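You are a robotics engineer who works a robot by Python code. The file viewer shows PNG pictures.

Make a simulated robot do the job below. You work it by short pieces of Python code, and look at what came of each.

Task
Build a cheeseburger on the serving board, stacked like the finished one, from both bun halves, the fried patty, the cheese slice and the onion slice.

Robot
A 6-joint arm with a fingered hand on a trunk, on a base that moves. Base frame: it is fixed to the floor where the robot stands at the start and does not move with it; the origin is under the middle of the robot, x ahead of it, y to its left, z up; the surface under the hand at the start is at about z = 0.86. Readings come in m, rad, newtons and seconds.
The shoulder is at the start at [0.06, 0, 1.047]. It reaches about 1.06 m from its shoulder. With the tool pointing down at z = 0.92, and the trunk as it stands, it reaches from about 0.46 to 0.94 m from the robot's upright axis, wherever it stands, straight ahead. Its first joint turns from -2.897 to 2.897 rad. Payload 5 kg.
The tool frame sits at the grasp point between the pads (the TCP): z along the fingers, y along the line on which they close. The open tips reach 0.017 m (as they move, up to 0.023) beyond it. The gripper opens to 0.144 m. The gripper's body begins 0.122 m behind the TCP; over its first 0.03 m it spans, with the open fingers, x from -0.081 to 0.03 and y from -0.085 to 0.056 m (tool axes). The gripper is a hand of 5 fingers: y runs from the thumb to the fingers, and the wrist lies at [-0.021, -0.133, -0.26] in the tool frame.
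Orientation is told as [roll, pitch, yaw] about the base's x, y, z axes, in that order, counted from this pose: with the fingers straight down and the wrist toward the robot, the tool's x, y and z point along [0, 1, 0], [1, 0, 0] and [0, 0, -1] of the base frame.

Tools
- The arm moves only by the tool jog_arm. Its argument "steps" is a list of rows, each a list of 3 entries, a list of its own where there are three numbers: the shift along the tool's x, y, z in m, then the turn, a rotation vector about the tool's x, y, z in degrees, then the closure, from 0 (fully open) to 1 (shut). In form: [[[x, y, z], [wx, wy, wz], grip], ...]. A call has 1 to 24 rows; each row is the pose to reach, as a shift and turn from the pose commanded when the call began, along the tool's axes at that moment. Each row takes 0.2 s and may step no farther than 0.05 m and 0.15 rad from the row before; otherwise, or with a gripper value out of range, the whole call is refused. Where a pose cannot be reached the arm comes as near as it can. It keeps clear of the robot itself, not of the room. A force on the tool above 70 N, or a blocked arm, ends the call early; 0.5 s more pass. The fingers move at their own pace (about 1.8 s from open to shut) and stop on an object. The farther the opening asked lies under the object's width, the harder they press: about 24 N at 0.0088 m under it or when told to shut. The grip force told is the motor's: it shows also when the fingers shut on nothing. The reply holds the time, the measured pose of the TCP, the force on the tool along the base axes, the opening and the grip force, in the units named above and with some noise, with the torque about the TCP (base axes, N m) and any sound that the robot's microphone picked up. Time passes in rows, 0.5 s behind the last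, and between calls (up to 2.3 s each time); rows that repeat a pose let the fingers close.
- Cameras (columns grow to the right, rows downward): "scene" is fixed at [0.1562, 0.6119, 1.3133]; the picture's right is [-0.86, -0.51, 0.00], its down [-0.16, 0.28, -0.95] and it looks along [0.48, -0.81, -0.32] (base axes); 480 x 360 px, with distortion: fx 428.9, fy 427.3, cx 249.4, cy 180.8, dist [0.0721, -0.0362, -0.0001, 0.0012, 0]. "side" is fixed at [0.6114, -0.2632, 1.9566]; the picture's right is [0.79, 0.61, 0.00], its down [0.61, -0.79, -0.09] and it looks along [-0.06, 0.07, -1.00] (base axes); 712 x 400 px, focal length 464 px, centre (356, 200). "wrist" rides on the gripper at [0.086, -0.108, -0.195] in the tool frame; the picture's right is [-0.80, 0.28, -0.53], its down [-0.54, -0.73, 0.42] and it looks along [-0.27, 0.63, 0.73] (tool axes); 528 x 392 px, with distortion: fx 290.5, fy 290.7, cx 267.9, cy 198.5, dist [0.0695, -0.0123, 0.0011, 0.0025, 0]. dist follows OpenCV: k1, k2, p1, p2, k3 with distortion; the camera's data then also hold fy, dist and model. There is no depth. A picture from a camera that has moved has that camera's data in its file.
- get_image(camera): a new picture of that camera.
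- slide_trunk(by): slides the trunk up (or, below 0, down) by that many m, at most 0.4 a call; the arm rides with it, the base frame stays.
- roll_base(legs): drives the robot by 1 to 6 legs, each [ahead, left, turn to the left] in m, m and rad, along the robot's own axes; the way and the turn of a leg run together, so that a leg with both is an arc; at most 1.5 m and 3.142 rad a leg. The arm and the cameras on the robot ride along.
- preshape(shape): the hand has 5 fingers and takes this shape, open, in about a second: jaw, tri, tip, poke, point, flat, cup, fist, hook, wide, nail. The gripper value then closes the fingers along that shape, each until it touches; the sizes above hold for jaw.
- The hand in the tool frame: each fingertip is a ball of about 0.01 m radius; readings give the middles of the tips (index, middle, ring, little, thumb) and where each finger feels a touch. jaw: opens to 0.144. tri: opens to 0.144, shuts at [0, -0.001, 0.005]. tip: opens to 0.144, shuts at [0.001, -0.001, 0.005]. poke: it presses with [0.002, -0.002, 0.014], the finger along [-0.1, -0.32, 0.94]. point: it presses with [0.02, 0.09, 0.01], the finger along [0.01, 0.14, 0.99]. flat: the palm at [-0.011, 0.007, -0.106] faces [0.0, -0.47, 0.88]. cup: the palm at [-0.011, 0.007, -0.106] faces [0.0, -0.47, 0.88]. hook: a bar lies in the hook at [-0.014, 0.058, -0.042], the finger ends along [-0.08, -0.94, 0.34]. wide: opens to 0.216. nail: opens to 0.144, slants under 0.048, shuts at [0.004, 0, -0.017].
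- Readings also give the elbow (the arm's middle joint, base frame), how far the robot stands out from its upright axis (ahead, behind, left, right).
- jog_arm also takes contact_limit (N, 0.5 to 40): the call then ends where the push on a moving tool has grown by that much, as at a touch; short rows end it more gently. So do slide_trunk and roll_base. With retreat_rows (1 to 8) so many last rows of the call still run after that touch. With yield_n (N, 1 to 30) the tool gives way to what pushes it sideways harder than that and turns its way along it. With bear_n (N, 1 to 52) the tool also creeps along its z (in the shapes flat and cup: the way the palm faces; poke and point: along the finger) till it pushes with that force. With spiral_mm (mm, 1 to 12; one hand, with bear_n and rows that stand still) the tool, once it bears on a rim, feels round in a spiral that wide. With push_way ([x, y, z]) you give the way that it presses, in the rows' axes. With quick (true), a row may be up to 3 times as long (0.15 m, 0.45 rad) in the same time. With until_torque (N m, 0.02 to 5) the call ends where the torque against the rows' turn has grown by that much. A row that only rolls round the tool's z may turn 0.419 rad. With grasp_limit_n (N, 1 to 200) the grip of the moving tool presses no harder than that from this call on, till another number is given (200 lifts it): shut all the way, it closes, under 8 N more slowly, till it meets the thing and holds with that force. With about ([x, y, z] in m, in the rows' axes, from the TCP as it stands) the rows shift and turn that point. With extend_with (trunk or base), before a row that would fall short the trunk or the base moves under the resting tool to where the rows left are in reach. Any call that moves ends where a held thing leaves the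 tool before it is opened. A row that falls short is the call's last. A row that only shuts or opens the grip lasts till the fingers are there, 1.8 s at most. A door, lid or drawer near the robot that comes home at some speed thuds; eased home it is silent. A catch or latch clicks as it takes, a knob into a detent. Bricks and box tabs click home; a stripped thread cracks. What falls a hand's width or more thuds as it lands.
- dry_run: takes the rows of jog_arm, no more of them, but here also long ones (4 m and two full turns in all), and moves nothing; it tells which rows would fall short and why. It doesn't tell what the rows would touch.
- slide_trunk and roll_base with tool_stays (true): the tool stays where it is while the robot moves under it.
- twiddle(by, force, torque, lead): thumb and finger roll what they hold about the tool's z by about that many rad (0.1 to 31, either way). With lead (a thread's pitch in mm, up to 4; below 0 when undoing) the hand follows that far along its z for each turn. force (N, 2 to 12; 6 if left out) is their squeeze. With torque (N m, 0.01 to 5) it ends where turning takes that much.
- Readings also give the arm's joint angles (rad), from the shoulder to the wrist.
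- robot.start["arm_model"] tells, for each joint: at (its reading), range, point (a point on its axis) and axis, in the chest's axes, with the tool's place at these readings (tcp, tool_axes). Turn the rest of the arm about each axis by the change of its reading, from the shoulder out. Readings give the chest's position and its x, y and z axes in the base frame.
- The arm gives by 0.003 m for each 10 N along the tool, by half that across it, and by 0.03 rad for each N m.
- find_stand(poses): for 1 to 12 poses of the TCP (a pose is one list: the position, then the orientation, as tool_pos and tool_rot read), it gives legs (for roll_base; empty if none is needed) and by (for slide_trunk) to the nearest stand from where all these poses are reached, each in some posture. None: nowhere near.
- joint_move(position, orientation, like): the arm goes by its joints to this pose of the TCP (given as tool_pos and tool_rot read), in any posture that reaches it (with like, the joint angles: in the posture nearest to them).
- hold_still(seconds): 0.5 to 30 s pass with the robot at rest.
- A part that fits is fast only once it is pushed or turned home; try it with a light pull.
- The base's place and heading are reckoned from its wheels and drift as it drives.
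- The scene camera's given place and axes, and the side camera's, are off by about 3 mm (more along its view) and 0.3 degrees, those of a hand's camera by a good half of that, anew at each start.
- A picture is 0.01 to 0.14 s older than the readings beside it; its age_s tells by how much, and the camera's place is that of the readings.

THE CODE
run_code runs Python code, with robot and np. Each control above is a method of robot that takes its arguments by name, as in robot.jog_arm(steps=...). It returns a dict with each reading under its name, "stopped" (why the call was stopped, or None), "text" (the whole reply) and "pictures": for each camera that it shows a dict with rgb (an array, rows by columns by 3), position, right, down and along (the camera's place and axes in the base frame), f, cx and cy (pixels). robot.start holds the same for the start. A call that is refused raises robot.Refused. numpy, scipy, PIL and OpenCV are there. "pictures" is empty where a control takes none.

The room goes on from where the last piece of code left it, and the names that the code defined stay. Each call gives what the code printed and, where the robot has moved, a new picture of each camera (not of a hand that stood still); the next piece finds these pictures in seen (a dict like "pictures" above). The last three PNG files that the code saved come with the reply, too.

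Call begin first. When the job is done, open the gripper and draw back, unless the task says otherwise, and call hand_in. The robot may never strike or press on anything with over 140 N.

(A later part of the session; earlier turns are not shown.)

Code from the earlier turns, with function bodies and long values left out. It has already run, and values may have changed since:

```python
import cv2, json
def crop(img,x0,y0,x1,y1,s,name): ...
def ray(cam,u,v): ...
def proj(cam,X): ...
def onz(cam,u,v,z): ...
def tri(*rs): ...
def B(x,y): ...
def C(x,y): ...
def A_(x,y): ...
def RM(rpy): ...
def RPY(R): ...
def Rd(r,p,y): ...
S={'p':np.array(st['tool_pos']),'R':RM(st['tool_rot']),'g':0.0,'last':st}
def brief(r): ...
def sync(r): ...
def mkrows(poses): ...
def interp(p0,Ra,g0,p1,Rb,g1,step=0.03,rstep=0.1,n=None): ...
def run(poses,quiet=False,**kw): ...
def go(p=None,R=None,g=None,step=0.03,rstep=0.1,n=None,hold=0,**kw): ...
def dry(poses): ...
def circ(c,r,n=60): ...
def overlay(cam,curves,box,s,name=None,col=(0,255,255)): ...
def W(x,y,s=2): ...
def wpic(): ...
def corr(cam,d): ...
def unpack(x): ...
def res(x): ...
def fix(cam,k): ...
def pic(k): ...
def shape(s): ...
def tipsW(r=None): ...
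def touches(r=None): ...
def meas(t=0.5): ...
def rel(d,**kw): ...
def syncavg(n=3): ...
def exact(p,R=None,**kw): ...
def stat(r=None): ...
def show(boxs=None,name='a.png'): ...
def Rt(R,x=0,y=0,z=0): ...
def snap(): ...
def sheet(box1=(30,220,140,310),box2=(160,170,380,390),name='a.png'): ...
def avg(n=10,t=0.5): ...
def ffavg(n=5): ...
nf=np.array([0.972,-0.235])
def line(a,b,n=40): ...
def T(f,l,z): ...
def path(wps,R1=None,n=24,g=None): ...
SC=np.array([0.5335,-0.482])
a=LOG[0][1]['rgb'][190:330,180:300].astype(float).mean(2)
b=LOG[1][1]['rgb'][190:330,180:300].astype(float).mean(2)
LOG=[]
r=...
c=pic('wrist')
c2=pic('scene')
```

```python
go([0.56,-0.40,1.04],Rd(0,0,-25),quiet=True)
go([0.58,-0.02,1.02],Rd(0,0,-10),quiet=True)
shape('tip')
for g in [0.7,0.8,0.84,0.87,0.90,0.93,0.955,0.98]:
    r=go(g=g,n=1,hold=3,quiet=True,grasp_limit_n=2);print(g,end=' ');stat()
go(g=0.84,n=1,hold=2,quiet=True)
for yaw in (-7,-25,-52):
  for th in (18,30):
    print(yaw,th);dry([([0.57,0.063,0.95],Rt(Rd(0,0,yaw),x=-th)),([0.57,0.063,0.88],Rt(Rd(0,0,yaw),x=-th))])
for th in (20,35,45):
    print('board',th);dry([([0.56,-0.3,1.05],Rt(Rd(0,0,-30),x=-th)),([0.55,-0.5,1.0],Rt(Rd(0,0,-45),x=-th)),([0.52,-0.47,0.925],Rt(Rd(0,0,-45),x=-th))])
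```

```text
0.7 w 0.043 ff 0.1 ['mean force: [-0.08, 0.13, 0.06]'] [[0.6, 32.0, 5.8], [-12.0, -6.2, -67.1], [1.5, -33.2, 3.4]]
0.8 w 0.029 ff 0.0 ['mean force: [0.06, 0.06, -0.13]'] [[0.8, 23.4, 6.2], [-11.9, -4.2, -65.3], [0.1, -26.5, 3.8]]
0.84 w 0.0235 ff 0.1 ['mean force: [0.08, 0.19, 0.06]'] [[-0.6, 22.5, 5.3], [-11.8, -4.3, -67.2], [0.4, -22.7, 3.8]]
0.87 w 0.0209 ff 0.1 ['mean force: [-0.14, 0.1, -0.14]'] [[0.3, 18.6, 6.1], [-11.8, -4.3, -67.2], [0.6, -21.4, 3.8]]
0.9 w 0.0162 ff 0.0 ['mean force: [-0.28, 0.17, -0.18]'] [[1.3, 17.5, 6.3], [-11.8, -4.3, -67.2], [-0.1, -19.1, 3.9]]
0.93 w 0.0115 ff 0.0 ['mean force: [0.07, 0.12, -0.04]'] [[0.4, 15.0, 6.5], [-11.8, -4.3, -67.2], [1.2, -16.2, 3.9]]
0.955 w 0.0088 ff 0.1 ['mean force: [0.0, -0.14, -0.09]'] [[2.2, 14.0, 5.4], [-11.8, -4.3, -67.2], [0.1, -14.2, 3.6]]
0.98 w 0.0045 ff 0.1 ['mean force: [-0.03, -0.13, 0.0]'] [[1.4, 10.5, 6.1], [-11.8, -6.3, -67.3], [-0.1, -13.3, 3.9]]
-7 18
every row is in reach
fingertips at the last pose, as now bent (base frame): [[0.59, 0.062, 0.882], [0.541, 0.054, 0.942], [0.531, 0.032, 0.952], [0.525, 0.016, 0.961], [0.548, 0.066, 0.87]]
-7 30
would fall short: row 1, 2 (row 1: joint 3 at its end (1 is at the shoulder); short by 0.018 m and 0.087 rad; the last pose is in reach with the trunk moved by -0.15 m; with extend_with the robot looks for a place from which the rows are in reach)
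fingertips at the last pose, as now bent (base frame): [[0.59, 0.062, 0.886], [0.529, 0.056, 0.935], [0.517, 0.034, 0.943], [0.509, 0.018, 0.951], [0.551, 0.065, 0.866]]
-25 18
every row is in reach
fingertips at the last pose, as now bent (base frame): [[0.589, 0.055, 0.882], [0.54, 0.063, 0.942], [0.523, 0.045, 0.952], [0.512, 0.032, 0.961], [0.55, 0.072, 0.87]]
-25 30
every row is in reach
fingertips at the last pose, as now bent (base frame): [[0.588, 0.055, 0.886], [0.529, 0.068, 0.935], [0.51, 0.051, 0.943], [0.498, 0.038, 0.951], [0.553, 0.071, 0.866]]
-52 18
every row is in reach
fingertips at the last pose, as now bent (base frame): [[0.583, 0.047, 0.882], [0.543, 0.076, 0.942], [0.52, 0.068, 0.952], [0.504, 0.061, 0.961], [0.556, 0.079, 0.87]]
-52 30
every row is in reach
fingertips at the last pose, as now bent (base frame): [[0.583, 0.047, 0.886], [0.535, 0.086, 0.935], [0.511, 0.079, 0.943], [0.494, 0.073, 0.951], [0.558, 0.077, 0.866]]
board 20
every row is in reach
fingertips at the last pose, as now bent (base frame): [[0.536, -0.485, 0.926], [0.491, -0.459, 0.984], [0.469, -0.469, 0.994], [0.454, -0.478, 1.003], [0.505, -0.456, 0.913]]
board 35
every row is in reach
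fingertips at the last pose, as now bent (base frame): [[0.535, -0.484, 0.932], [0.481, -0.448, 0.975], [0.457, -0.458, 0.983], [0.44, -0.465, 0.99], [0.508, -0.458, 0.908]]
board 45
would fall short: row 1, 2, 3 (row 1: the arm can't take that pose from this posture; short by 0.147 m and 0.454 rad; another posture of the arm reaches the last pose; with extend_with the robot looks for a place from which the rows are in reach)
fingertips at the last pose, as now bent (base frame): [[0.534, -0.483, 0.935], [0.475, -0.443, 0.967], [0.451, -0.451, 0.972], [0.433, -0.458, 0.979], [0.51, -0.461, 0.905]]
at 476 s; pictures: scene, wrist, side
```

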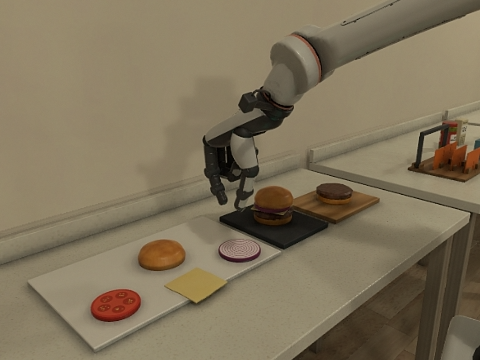

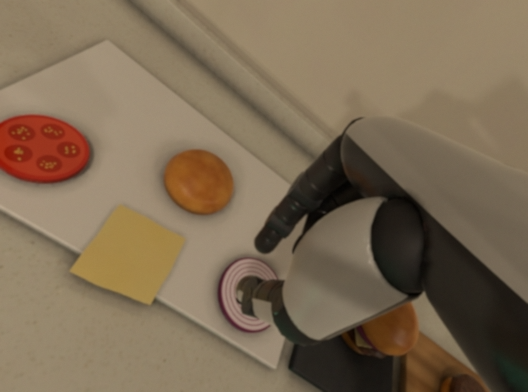

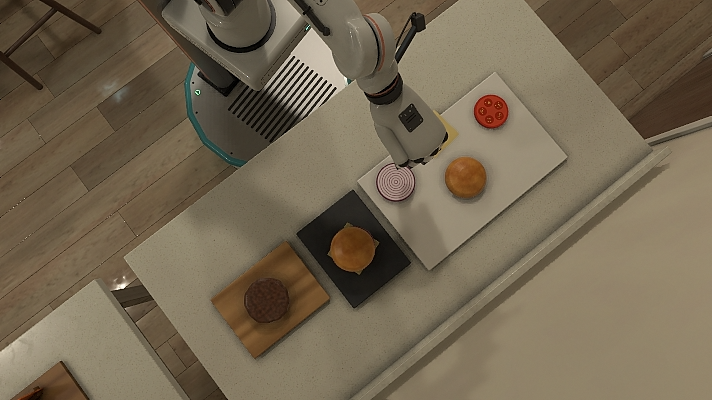

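```python
def idx_tool(g): return np.array([0.0005,0.0105+(1-g)*0.072,0.0058])
def thb_tool(g): return np.array([0,-(0.0113+(1-g)*0.072),0.0038])
CE=np.array([0.562,0.065]);CY=-8
def pinchpose(iu,iz,tu,tz,E=None,yaw=None,z0=0.870):
    # index and thumb ball centres (mm) in the plane across the edge
    E=CE if E is None else E;yaw=CY if yaw is None else yaw
    e=np.array([np.cos(np.radians(yaw)),np.sin(np.radians(yaw))])
    sep=np.hypot(iu-tu,iz-tz)/1000
    g=1-(sep-0.0218)/0.144
    th=np.degrees(np.arctan2(iz-tz,iu-tu)+np.arctan2(0.002,sep))
    R=Rt(Rd(0,0,yaw),x=-th)
    I=np.array([*(E+e*iu/1000),z0+iz/1000])
    return I-R@idx_tool(g),R,min(g,1)
def uz(r=None,E=None,yaw=None,z0=0.870):
    E=CE if E is None else E;yaw=CY if yaw is None else yaw
    e=np.array([np.cos(np.radians(yaw)),np.sin(np.radians(yaw))]);l=np.array([-e[1],e[0]])
    t=tipsW(r)[[0,4]];return np.round(1000*np.c_[(t[:,:2]-E)@e,(t[:,:2]-E)@l,t[:,2]-z0],1).tolist()
p,R,g=pinchpose(28,13,-14,3.7);print(p,np.degrees(RPY(R)),g)
go(p+[0,0,0.08],R,g=g,quiet=True)
exact(p+[0,0,0.012],R,step=0.015);print(uz())
c=pic('wrist');c2=pic('scene')
CH=np.array([[0.5679,0.1057,0.8693],[0.6502,0.0945,0.8713],[0.6389,0.012,0.8718],[0.5564,0.024,0.8718]])
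chl=[line(CH[i],CH[(i+1)%4],20) for i in range(4)]
overlay(c,chl,(160,150,380,350),5,'a.png');overlay(c2,chl,(150,235,260,320),9,'b.png');
```

```text
[0.568  0.0637 0.8831] [  0.     -15.1474  -8.    ] 0.8526574854695481
t 481.2 pos [0.5685, 0.0629, 0.8951] rpy [ -0.3 -14.8  -8. ] F [0.2, 0.4, 0.5] w 0.0227 ff 0.1 stop None
[[28.3, -1.1, 24.5], [-13.1, -1.6, 16.0]]
at 481 s; pictures: scene, wrist, side, a.png, b.png
```

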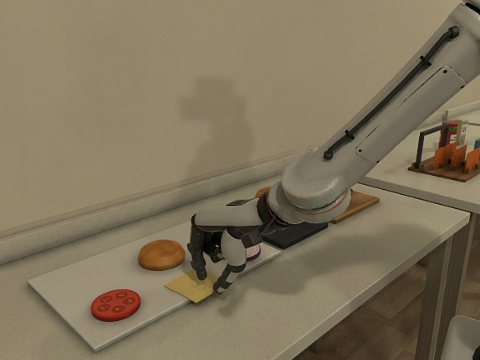

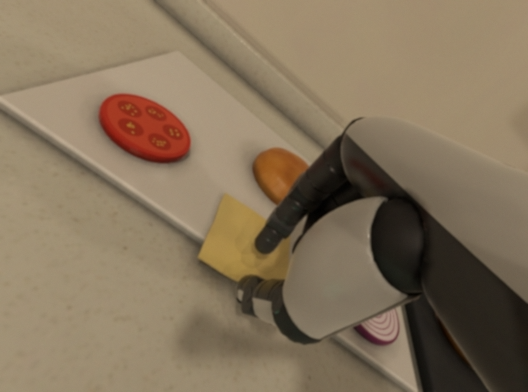

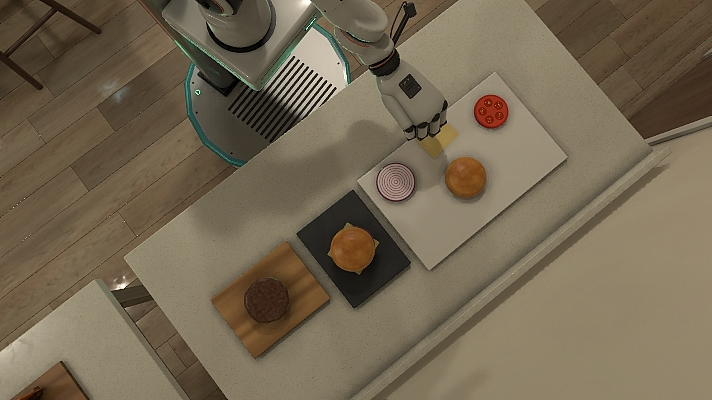

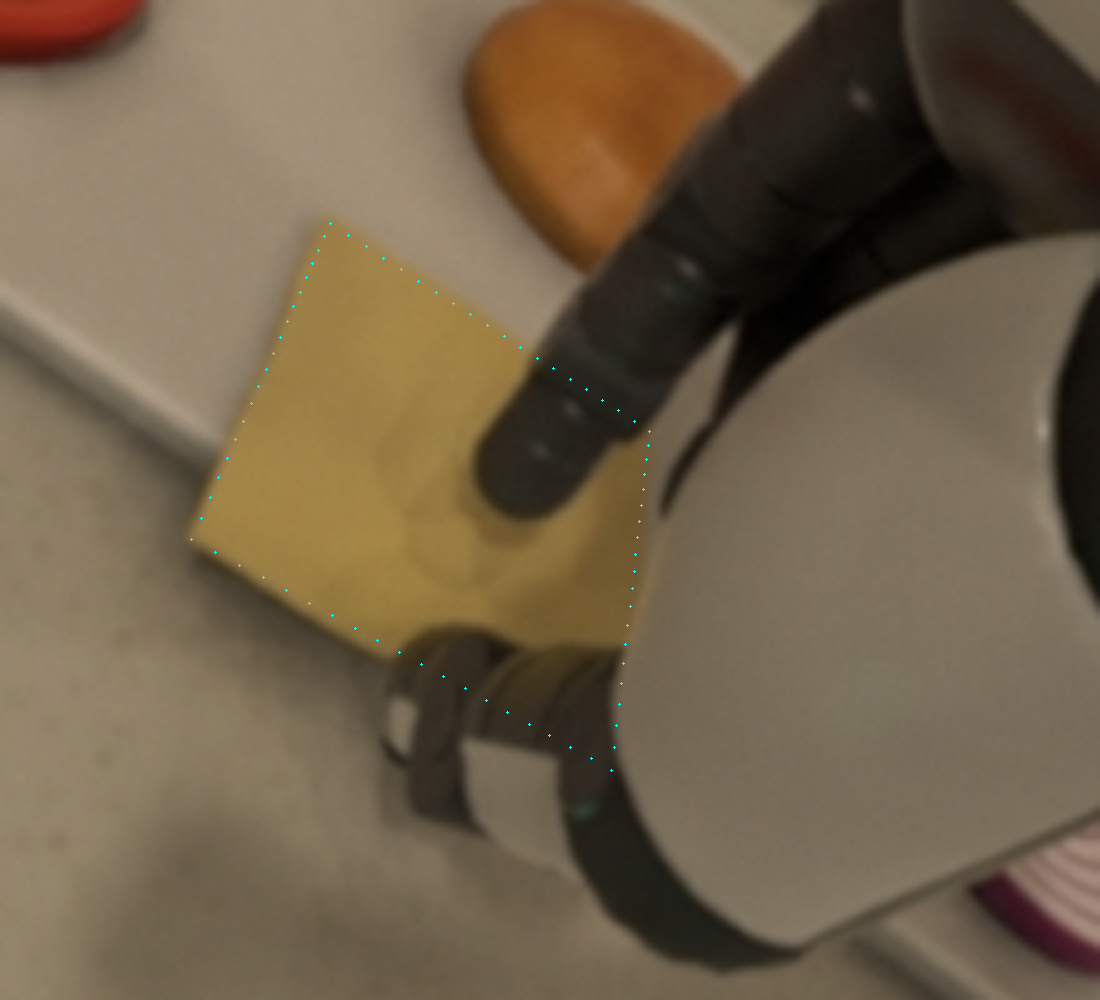

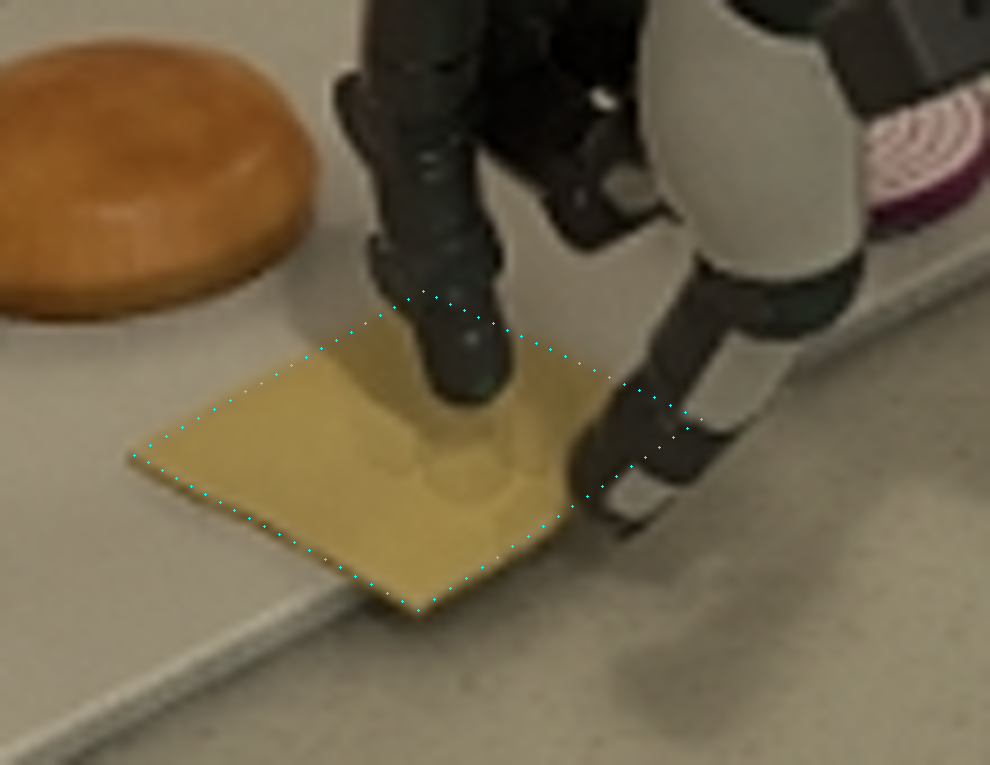

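```python
CE=np.array([0.5602,0.0655])
p,R,g=pinchpose(28,13,-14,3.7)
go(p+[0,0,0.006],R,quiet=True,n=2);print(uz())
r=go(p+[0,0,-0.004],step=0.0008,contact_limit=1.5)
meas(1);stat();print(uz())
LOG=[];snap()
BX1=(160,240,250,320);BX2=(180,190,330,340)
sheet(BX1,BX2)
```

```text
[[28.0, -0.8, 18.2], [-13.4, -1.4, 9.7]]
!! stopped/err stopped in row 8: the force on the tool changed by as much as was asked; the commanded pose now lies on the row's line, as far along as the tool got 0.0041
t 484.1 pos [0.5661, 0.0648, 0.8831] rpy [ -0.3 -14.8  -8. ] F [-0.1, 0.1, 0.7] w 0.0227 ff 0.1 stop stopped in row 8: the force on the tool changed by as much as was asked; the commanded pose now lies on the row's line, as far along as the tool got
w 0.0208 ff 0.0 ['mean force: [-0.28, 0.28, 2.11]', 'touch: [-, -, -, -, [0.0055, -0.0258, 0.018]]'] [[0.1, 20.7, 6.1], [-12.0, -6.0, -66.4], [-1.1, -20.7, 4.1]]
[[27.4, 0.2, 12.9], [-13.1, -1.0, 4.2]]
at 485 s; pictures: scene, wrist, side, a.png
```

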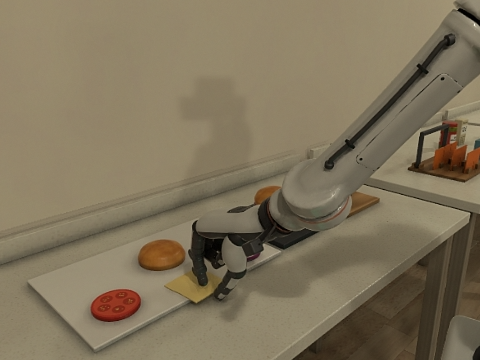

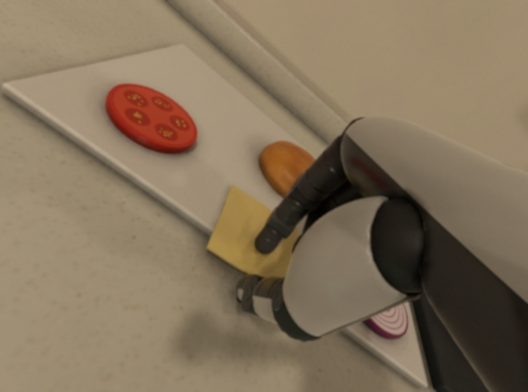

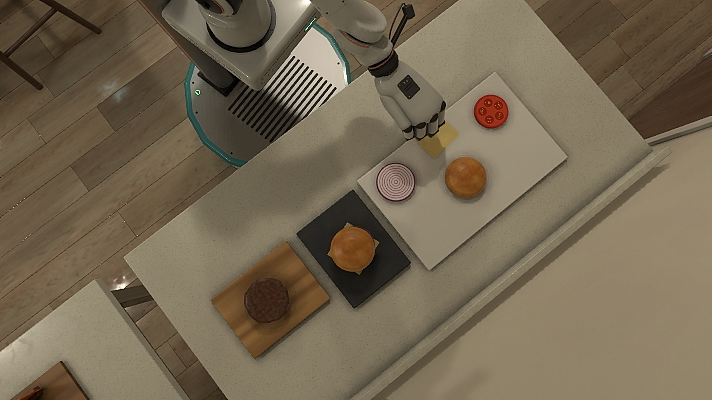

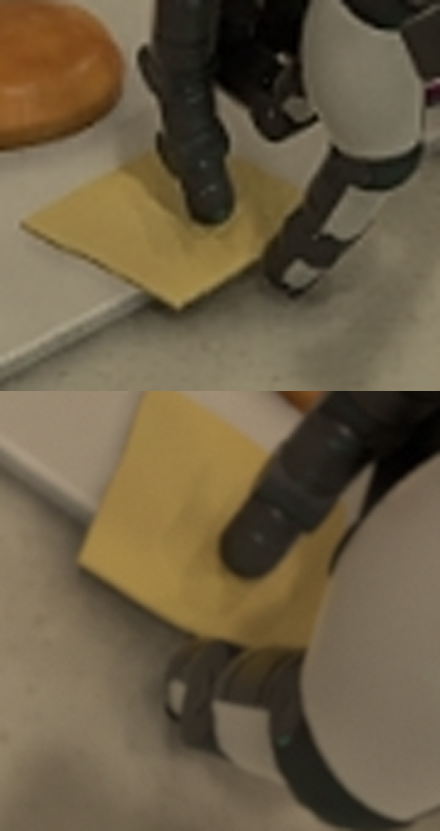

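```python
LOG=[]
def pgo(iu,iz,tu,tz,n=3,hold=1,**kw):
    p,R,g=pinchpose(iu,iz,tu,tz,**kw)
    r=go(p,R,g,n=n,hold=hold,quiet=True);print(round(g,3),uz(**kw),r['gripper_width'],r['finger_force'],r['contact_force'],touches());snap();return r
pgo(27.5,13.5,-8.5,4.6)
pgo(27.5,13.5,-6.5,9)
pgo(27.5,13.5,-4,14)
sheet(BX1,BX2)
```

```text
0.894 [[26.3, -0.5, 11.8], [-8.7, -1.0, 3.8]] 0.0151 0.1 [-0.2, -0.1, -0.4] []
0.913 [[27.2, -0.8, 15.6], [-7.8, -1.7, 9.5]] 0.0146 0.0 [0.1, -0.7, 0.7] []
0.933 [[28.9, 0.2, 14.6], [-2.5, -1.2, 14.2]] 0.0085 0.0 [0.2, -0.1, 0.6] []
at 489 s; pictures: scene, wrist, side, a.png
```

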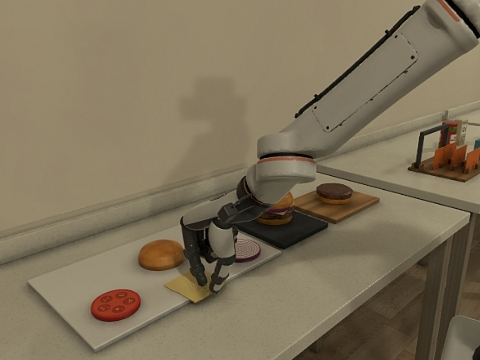

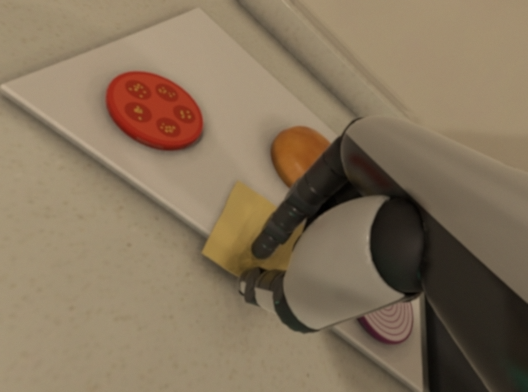

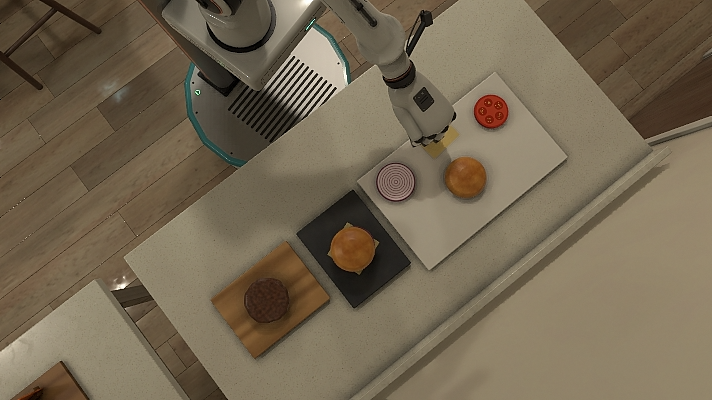

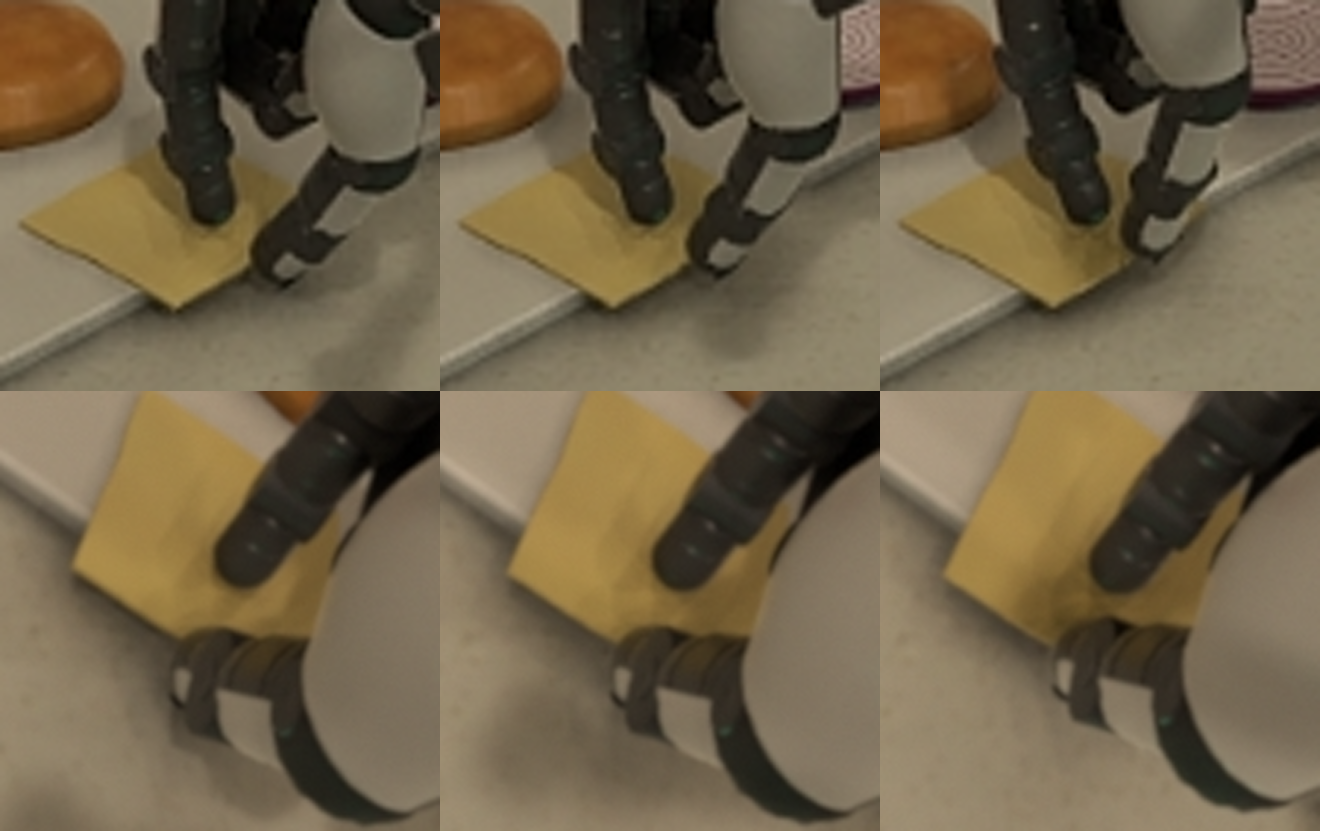

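```python
LOG=[]
pgo(30,18,-16,14,n=3)
pgo(30,15,-16,6,n=3)
p,R,g=pinchpose(30,15,-16,3.8);go(p+[0,0,0.002],R,g,n=2,hold=1,quiet=True)
r=go(p+[0,0,-0.004],step=0.0008,contact_limit=1.2,quiet=True);meas();print(uz());stat()
e=np.array([np.cos(np.radians(CY)),np.sin(np.radians(CY)),0])
rel([0,0,0.0005],quiet=True)
LOG=[];snap()
for k in range(3):
    rel(e*0.004,n=3,quiet=True);print(uz(),touches());snap()
sheet(BX1,BX2)
```

```text
0.831 [[27.2, -1.0, 18.6], [-16.6, -1.5, 15.2]] 0.0216 0.1 [-0.4, -0.6, -0.2] []
0.826 [[27.3, -0.7, 14.6], [-15.9, -0.9, 6.6]] 0.0217 0.0 [0.2, -0.4, 0.7] []
!! stopped/err stopped in row 4: the force on the tool changed by as much as was asked; the commanded pose now lies on the row's line, as far along as the tool got 0.0046
[[29.6, 0.1, 14.6], [-14.4, -1.4, 3.6]]
w 0.0241 ff 0.0 ['mean force: [0.07, -0.18, 1.66]', 'touch: [-, -, -, -, [0.0053, -0.0276, 0.0176]]'] [[1.2, 21.4, 6.1], [-11.5, -5.0, -67.4], [-0.3, -23.9, 4.5]]
[[31.6, -0.1, 15.0], [-12.9, -1.3, 4.4]] []
[[36.3, 1.2, 15.3], [-8.2, 0.1, 4.7]] []
[[41.0, -0.9, 15.0], [-3.5, -2.1, 4.4]] []
at 496 s; pictures: scene, wrist, side, a.png
```

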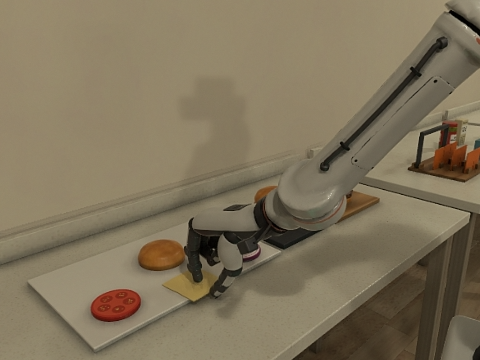

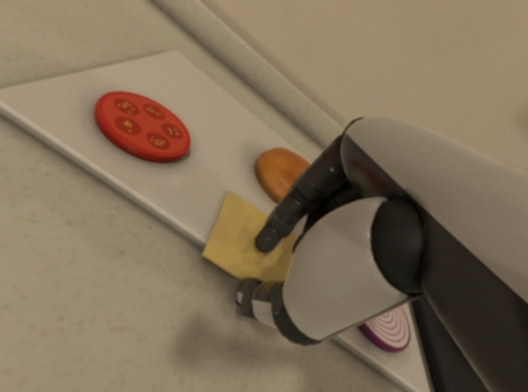

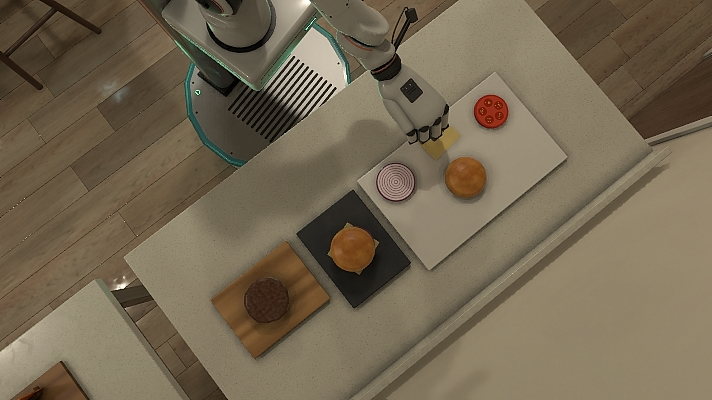

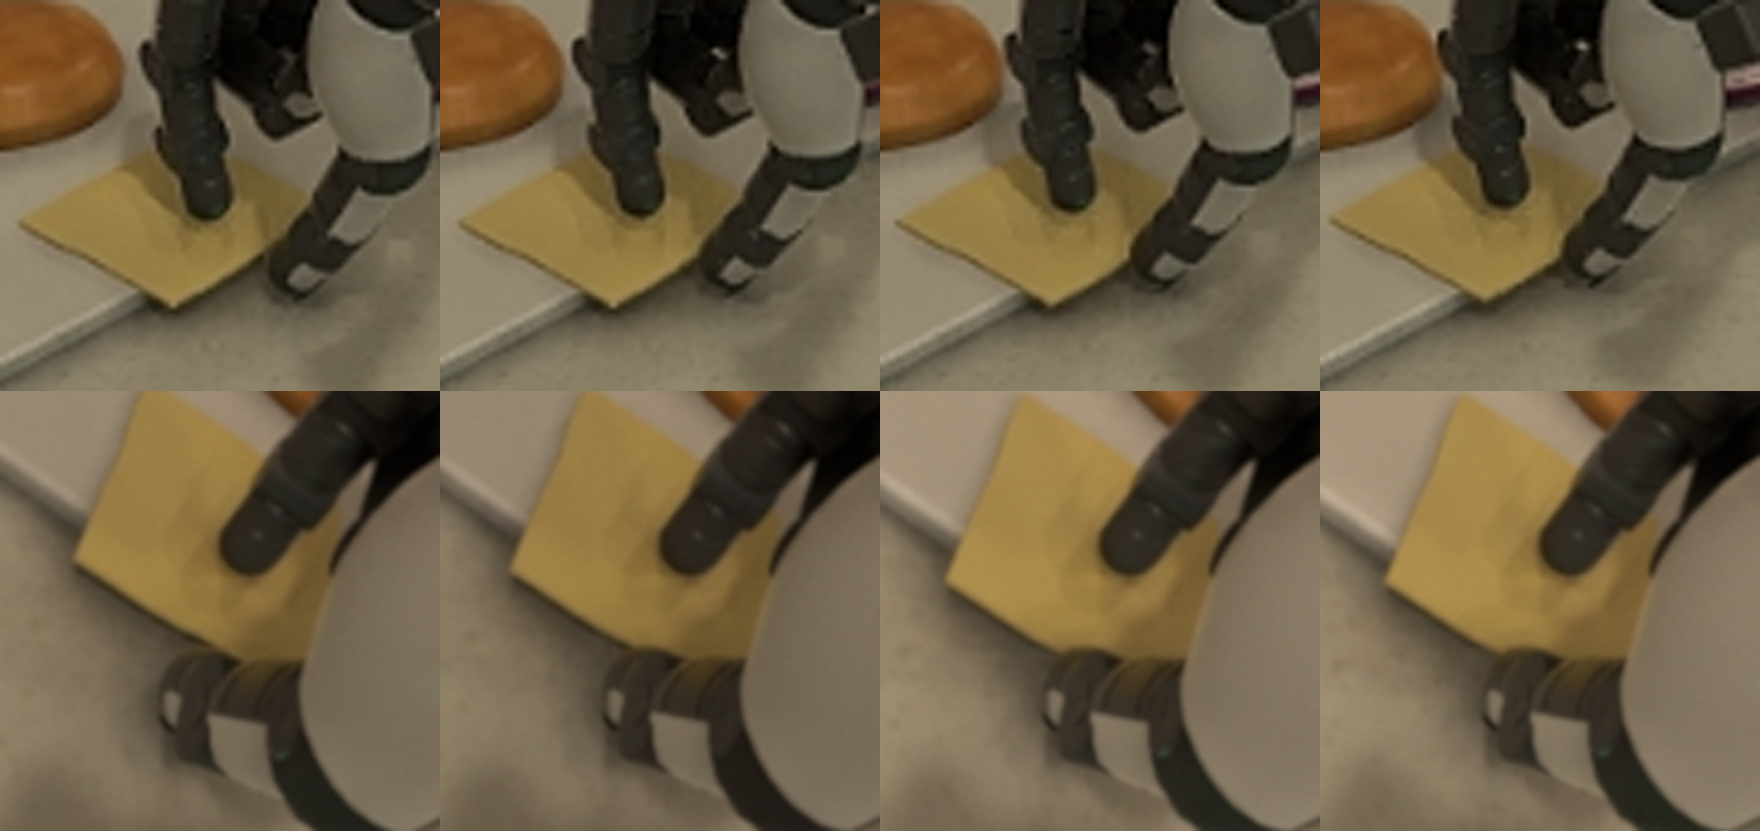

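```python
def thumbpose(tu,tz,iz,g,E=None,yaw=None,z0=0.870):
    sep=(1-g)*144+21.8
    iu=tu+np.sqrt(sep**2-(iz-tz)**2)
    p,R,g2=pinchpose(iu,iz,tu,tz,E,yaw,z0);return p,R,g
g=S['g'];print(g)
syncavg(1)
LOG=[]
ps=[thumbpose(-3+8*t,4.4+7*t,15.5,g) for t in np.linspace(0.2,1,5)]
run(ps,quiet=True);print(uz(),touches());snap()
ps=[thumbpose(5+7*t,11.4+6*t,15.5,g) for t in np.linspace(0.2,1,5)]
run(ps,quiet=True);print(uz(),touches());snap()
BX1=(150,235,240,315)
sheet(BX1,BX2)
```

```text
0.8226121625190481
[[49.7, 2.4, 16.1], [4.1, 1.1, 12.2]] []
[[57.2, 2.5, 15.0], [11.5, 1.4, 17.0]] []
at 500 s; pictures: scene, wrist, side, a.png
```

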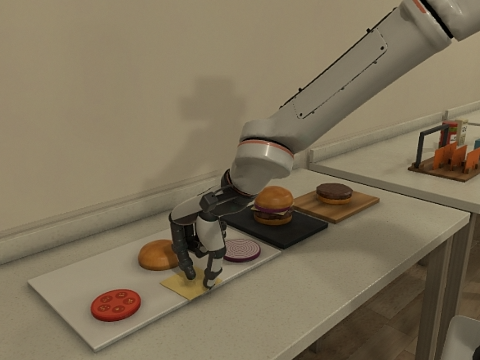

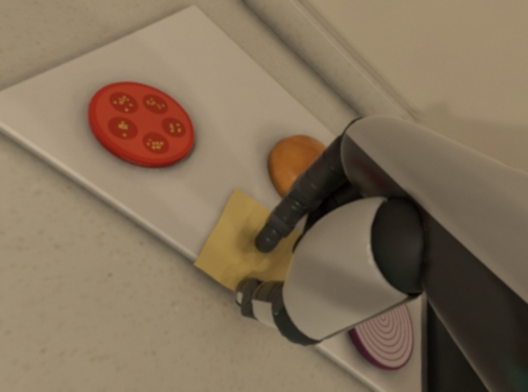

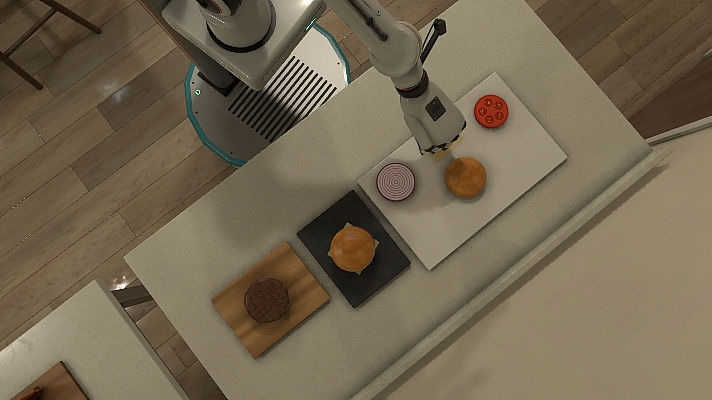

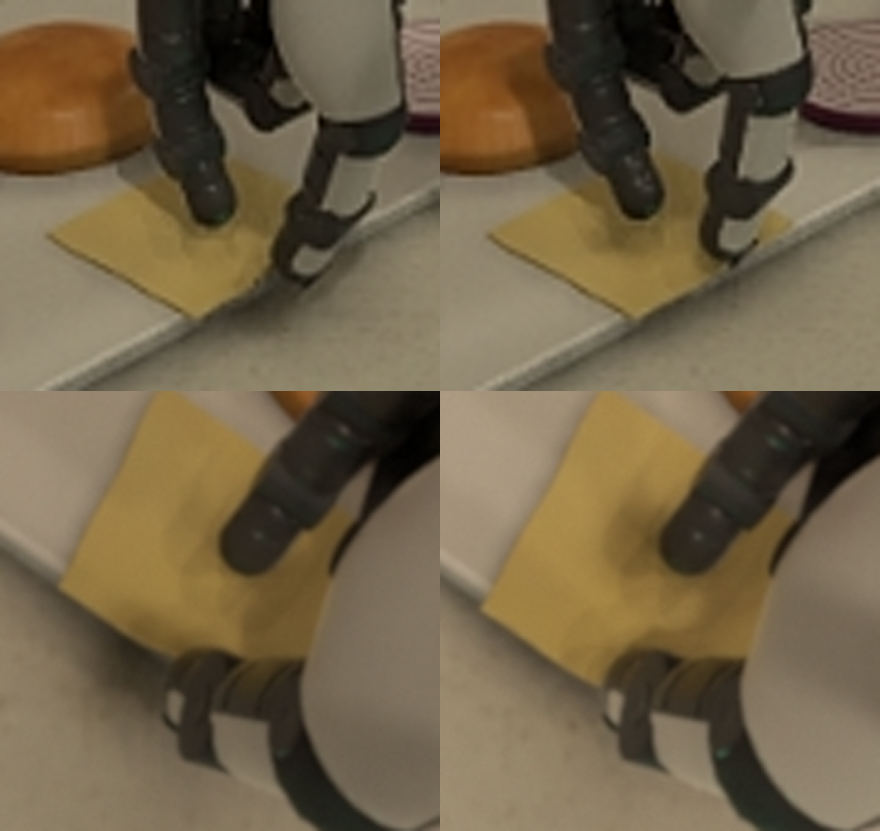

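```python
rel([0,0,0.03],quiet=True)
go([0.575,0.0,0.95],Rd(0,0,-14),quiet=True)
meas();c=pic('wrist');c2=pic('scene')
tedge=[line([0.6285,0.2725,0.87],[0.5274,-0.142,0.87],150)]
overlay(c,tedge,(80,160,260,310),6,'a.png');overlay(c2,tedge,(150,255,240,315),12,'b.png');
```

```text
at 502 s; pictures: scene, wrist, side, a.png, b.png
```

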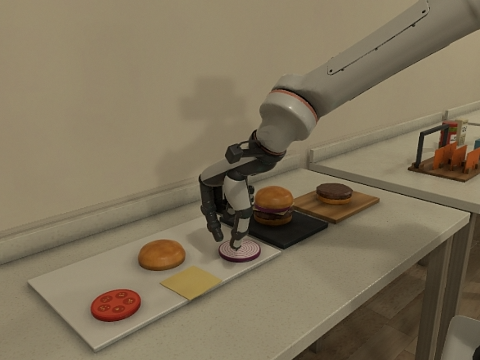

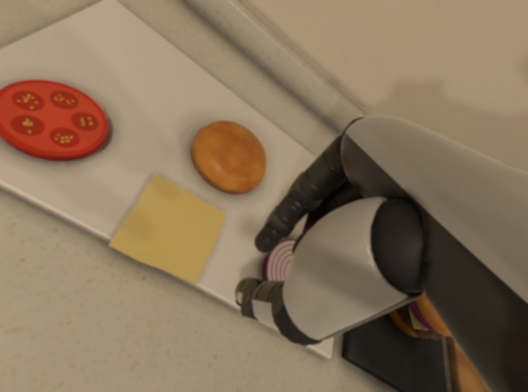

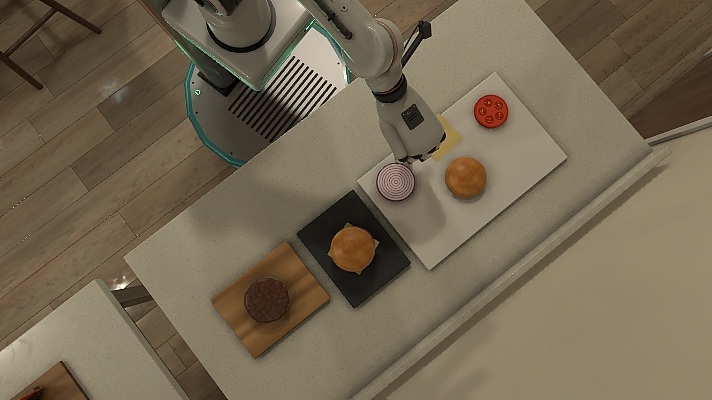

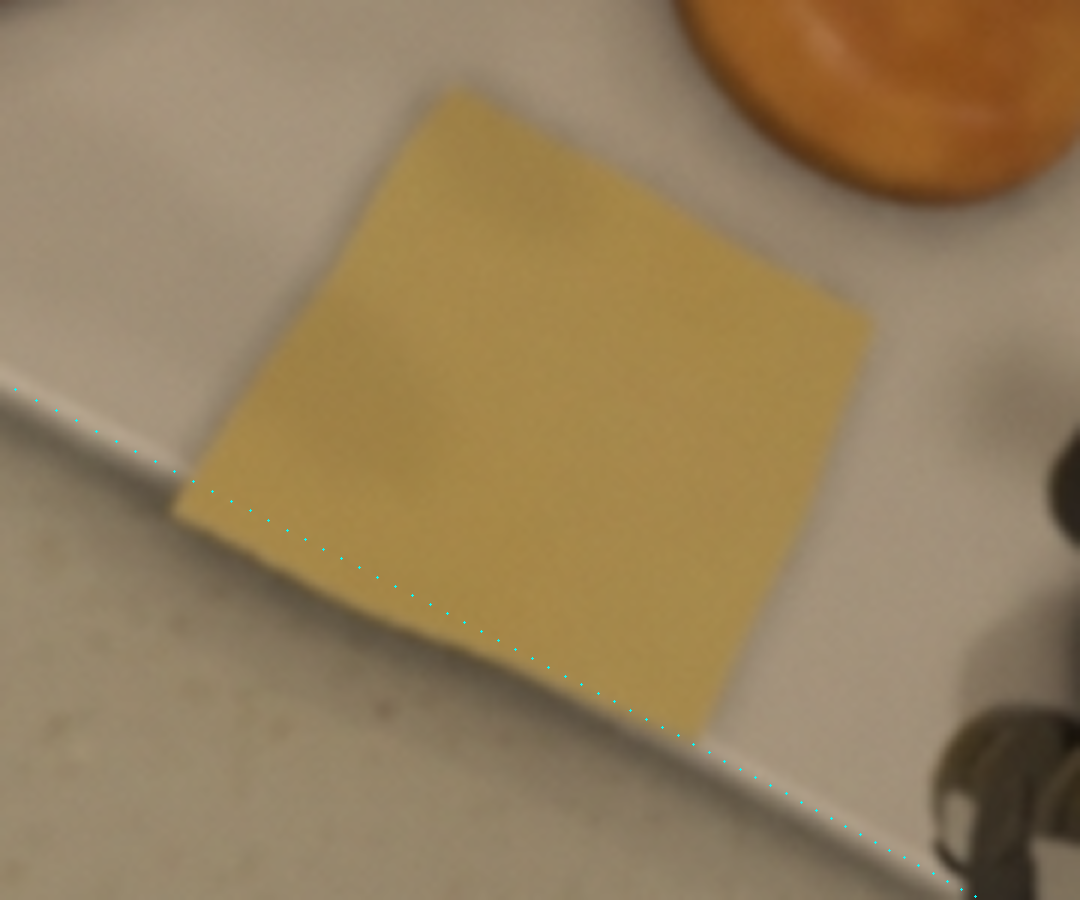

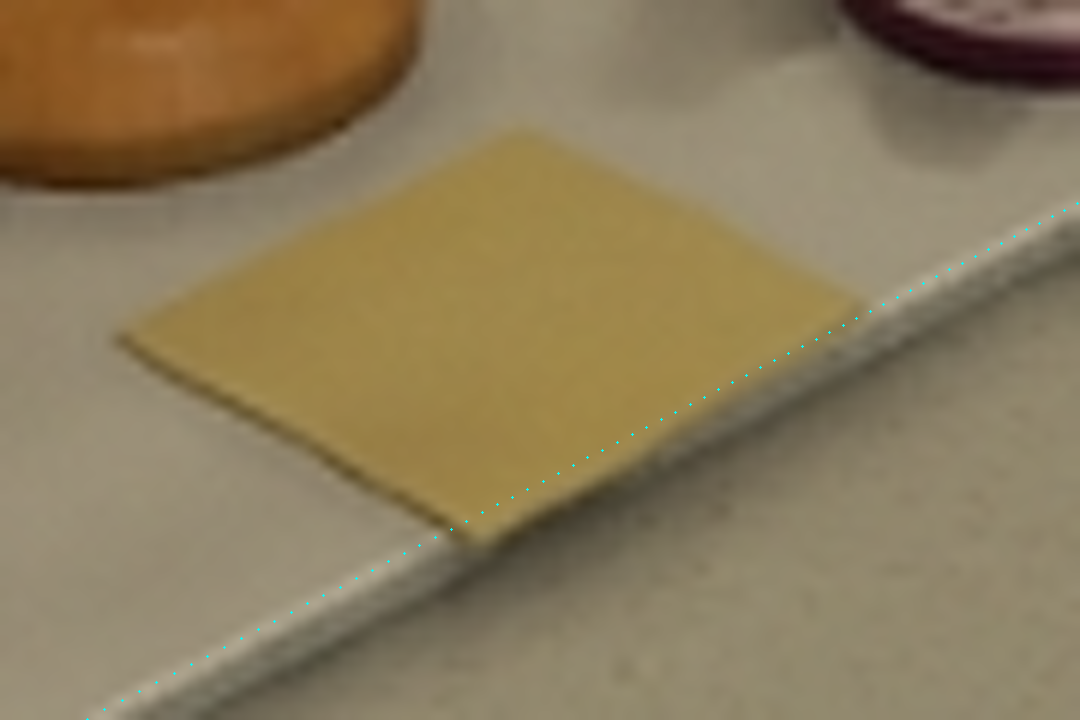

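```python
def Z(x,y,box,s): return (box[0]+(x+.5)/s-.5,box[1]+(y+.5)/s-.5)
bw,bs=(80,160),(150,255)
CH=[]
for a,b in [((171,513),(477,546)),((455,84),(110,338)),((878,322),(522,122)),((693,744),(870,308)),((430,637),(685,432))]:
    X_,er=tri(ray(c,*Z(*a,bw,6)),ray(c2,*Z(*b,bs,12)));q=onz(c,*Z(*a,bw,6),0.8725);print(X_,np.round(er,4),q,round((q[:2]-[0.6285,0.2725])@nf,4));CH.append(q)
CE=CH[4][:2].copy();CY=-10
p,R,g=pinchpose(28,14,-22,8);print(np.degrees(RPY(R)),g)
go(p+[0,0,0.04],R,g=g,quiet=True)
exact(p+[0,0,0.004],R,step=0.015);print(uz())
r=go(p+[0,0,-0.005],step=0.0005,contact_limit=1.3)
meas(1.5);stat();print(uz())
LOG=[];snap();sheet(BX1,BX2)
```

```text
[0.5825 0.1064 0.8694] [0.0002 0.0002] [0.5817 0.1066 0.8725] -0.0065
[0.6672 0.0919 0.8697] [0.0004 0.0004] [0.6657 0.0922 0.8725] 0.0786
[0.6507 0.0084 0.8715] [0.0002 0.0002] [0.6504 0.0089 0.8725] 0.0832
[0.568  0.0251 0.8706] [0. 0.] [0.5674 0.0257 0.8725] -0.0014
[0.5738 0.0676 0.8698] [0.0006 0.0006] [0.5735 0.0683 0.8725] -0.0055
[  0.      -9.1171 -10.    ] 0.8016756024440508
t 505.9 pos [0.5765, 0.0677, 0.8896] rpy [ 0.3 -9.2 -9.8] F [-0.3, -0.4, 0.3] w 0.0276 ff 0.1 stop None
[[27.1, 0.4, 17.3], [-21.4, -0.4, 12.2]]
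!! stopped/err stopped in row 14: the force on the tool changed by as much as was asked; the commanded pose now lies on the row's line, as far along as the tool got 0.0041
t 509.2 pos [0.5753, 0.068, 0.8848] rpy [  0.2  -9.2 -10.3] F [-0.4, -0.6, 0.8] w 0.028 ff 0.1 stop stopped in row 14: the force on the tool changed by as much as was asked; the commanded pose now lies on the row's line, as far along as the tool got
w 0.0271 ff 0.0 ['mean force: [-0.67, 0.22, 1.49]'] [[-0.5, 24.5, 6.2], [-11.6, -5.0, -67.1], [-0.3, -25.3, 3.4]]
[[26.8, -0.5, 12.8], [-22.8, -0.1, 7.6]]
at 511 s; pictures: scene, wrist, side, a.png
```

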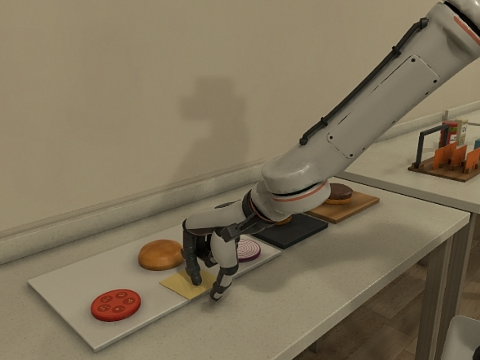

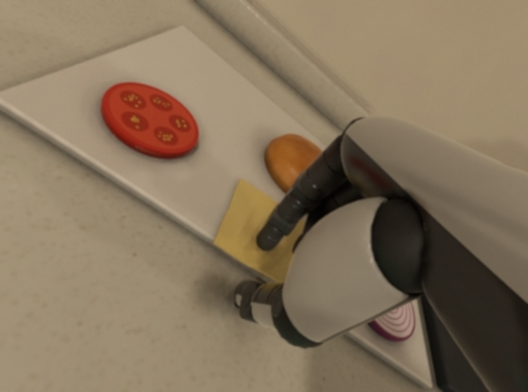

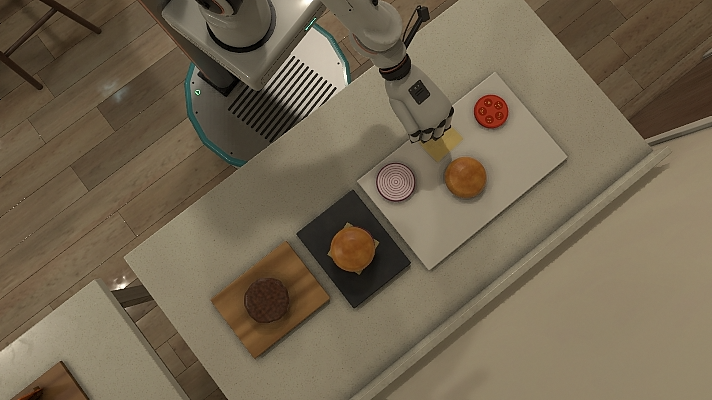

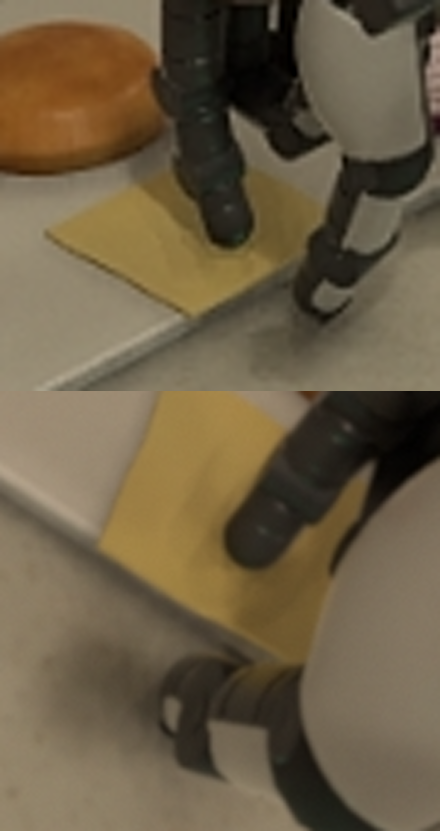

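```python
e=np.array([np.cos(np.radians(CY)),np.sin(np.radians(CY)),0])
rel(-e*0.007,n=6,quiet=True);meas(1);stat();print(uz());snap();sheet(BX1,BX2)
```

```text
w 0.0288 ff 0.1 ['mean force: [0.33, 0.27, 0.91]'] [[-0.1, 24.3, 5.8], [-11.6, -5.0, -67.1], [-0.3, -25.3, 3.4]]
[[19.3, -0.2, 12.7], [-30.0, -0.3, 7.1]]
at 513 s; pictures: scene, wrist, side, a.png
```

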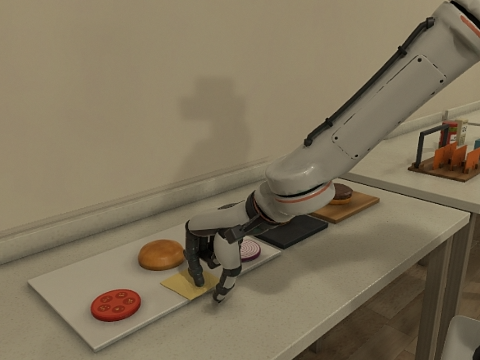

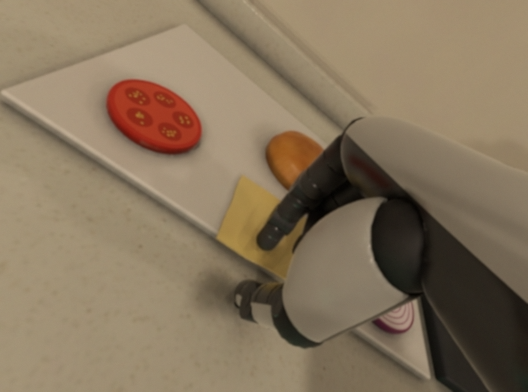

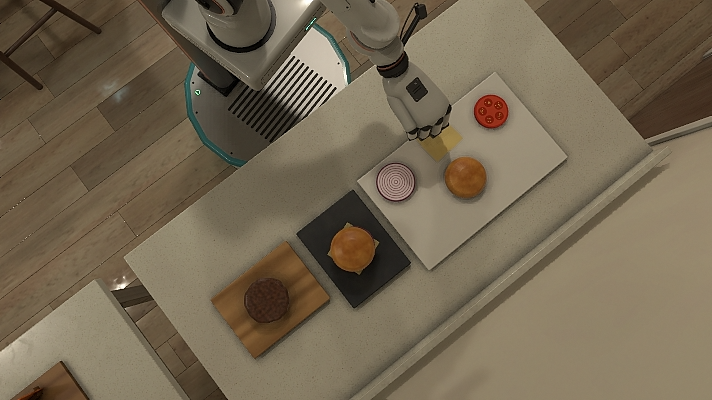

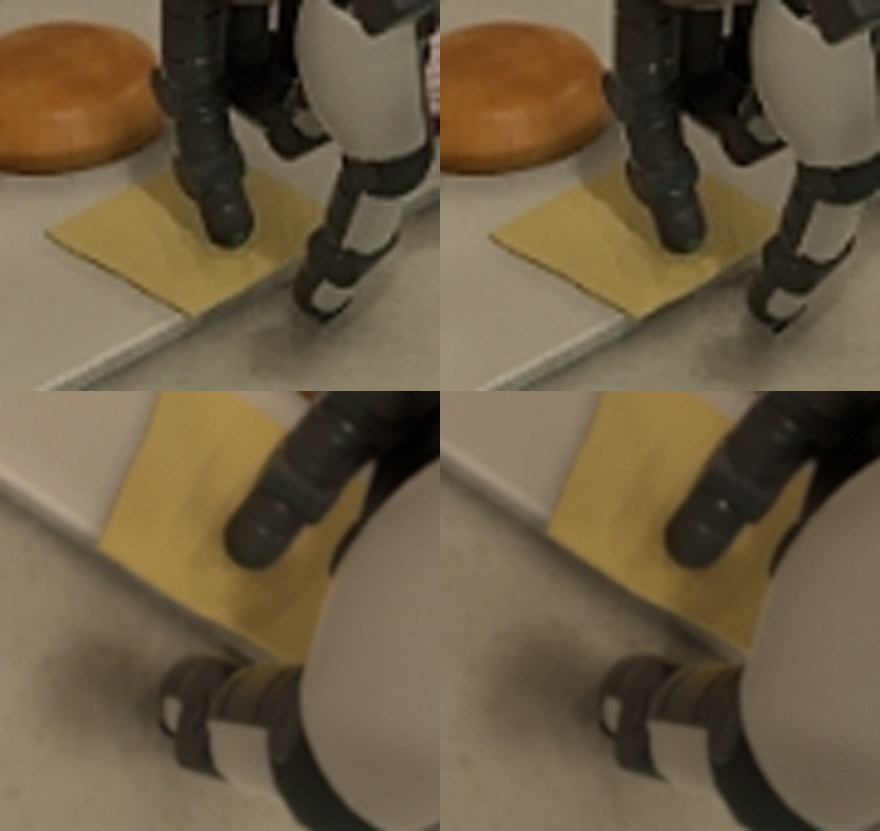

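```python
rel([0,0,0.004],quiet=True)
p,R,g=pinchpose(31,12.8,-13,4.8)
go(p+[0,0,0.004],R,g,n=4,hold=1,quiet=True);syncavg(2);go(p+[0,0,0.003],R,n=1,quiet=True);print(uz())
r=go(p+[0,0,-0.004],step=0.0005,contact_limit=1.3,quiet=True)
meas(1.5);stat();print(uz());print(S['p']-p)
LOG=[];snap();sheet(BX1,BX2)
```

```text
[[30.0, -0.3, 17.2], [-13.0, -1.8, 8.1]]
!! stopped/err stopped in row 8: the force on the tool changed by as much as was asked; the commanded pose now lies on the row's line, as far along as the tool got 0.0034
w 0.0236 ff 0.1 ['mean force: [-0.24, 0.67, 2.39]', 'touch: [-, -, -, -, [0.0048, -0.0276, 0.0178]]'] [[1.2, 20.9, 4.7], [-11.6, -5.0, -67.1], [0.2, -22.3, 4.4]]
[[29.9, -0.4, 13.2], [-12.2, -1.6, 3.7]]
[ 0.     -0.0012 -0.0009]
at 521 s; pictures: scene, wrist, side, a.png
```

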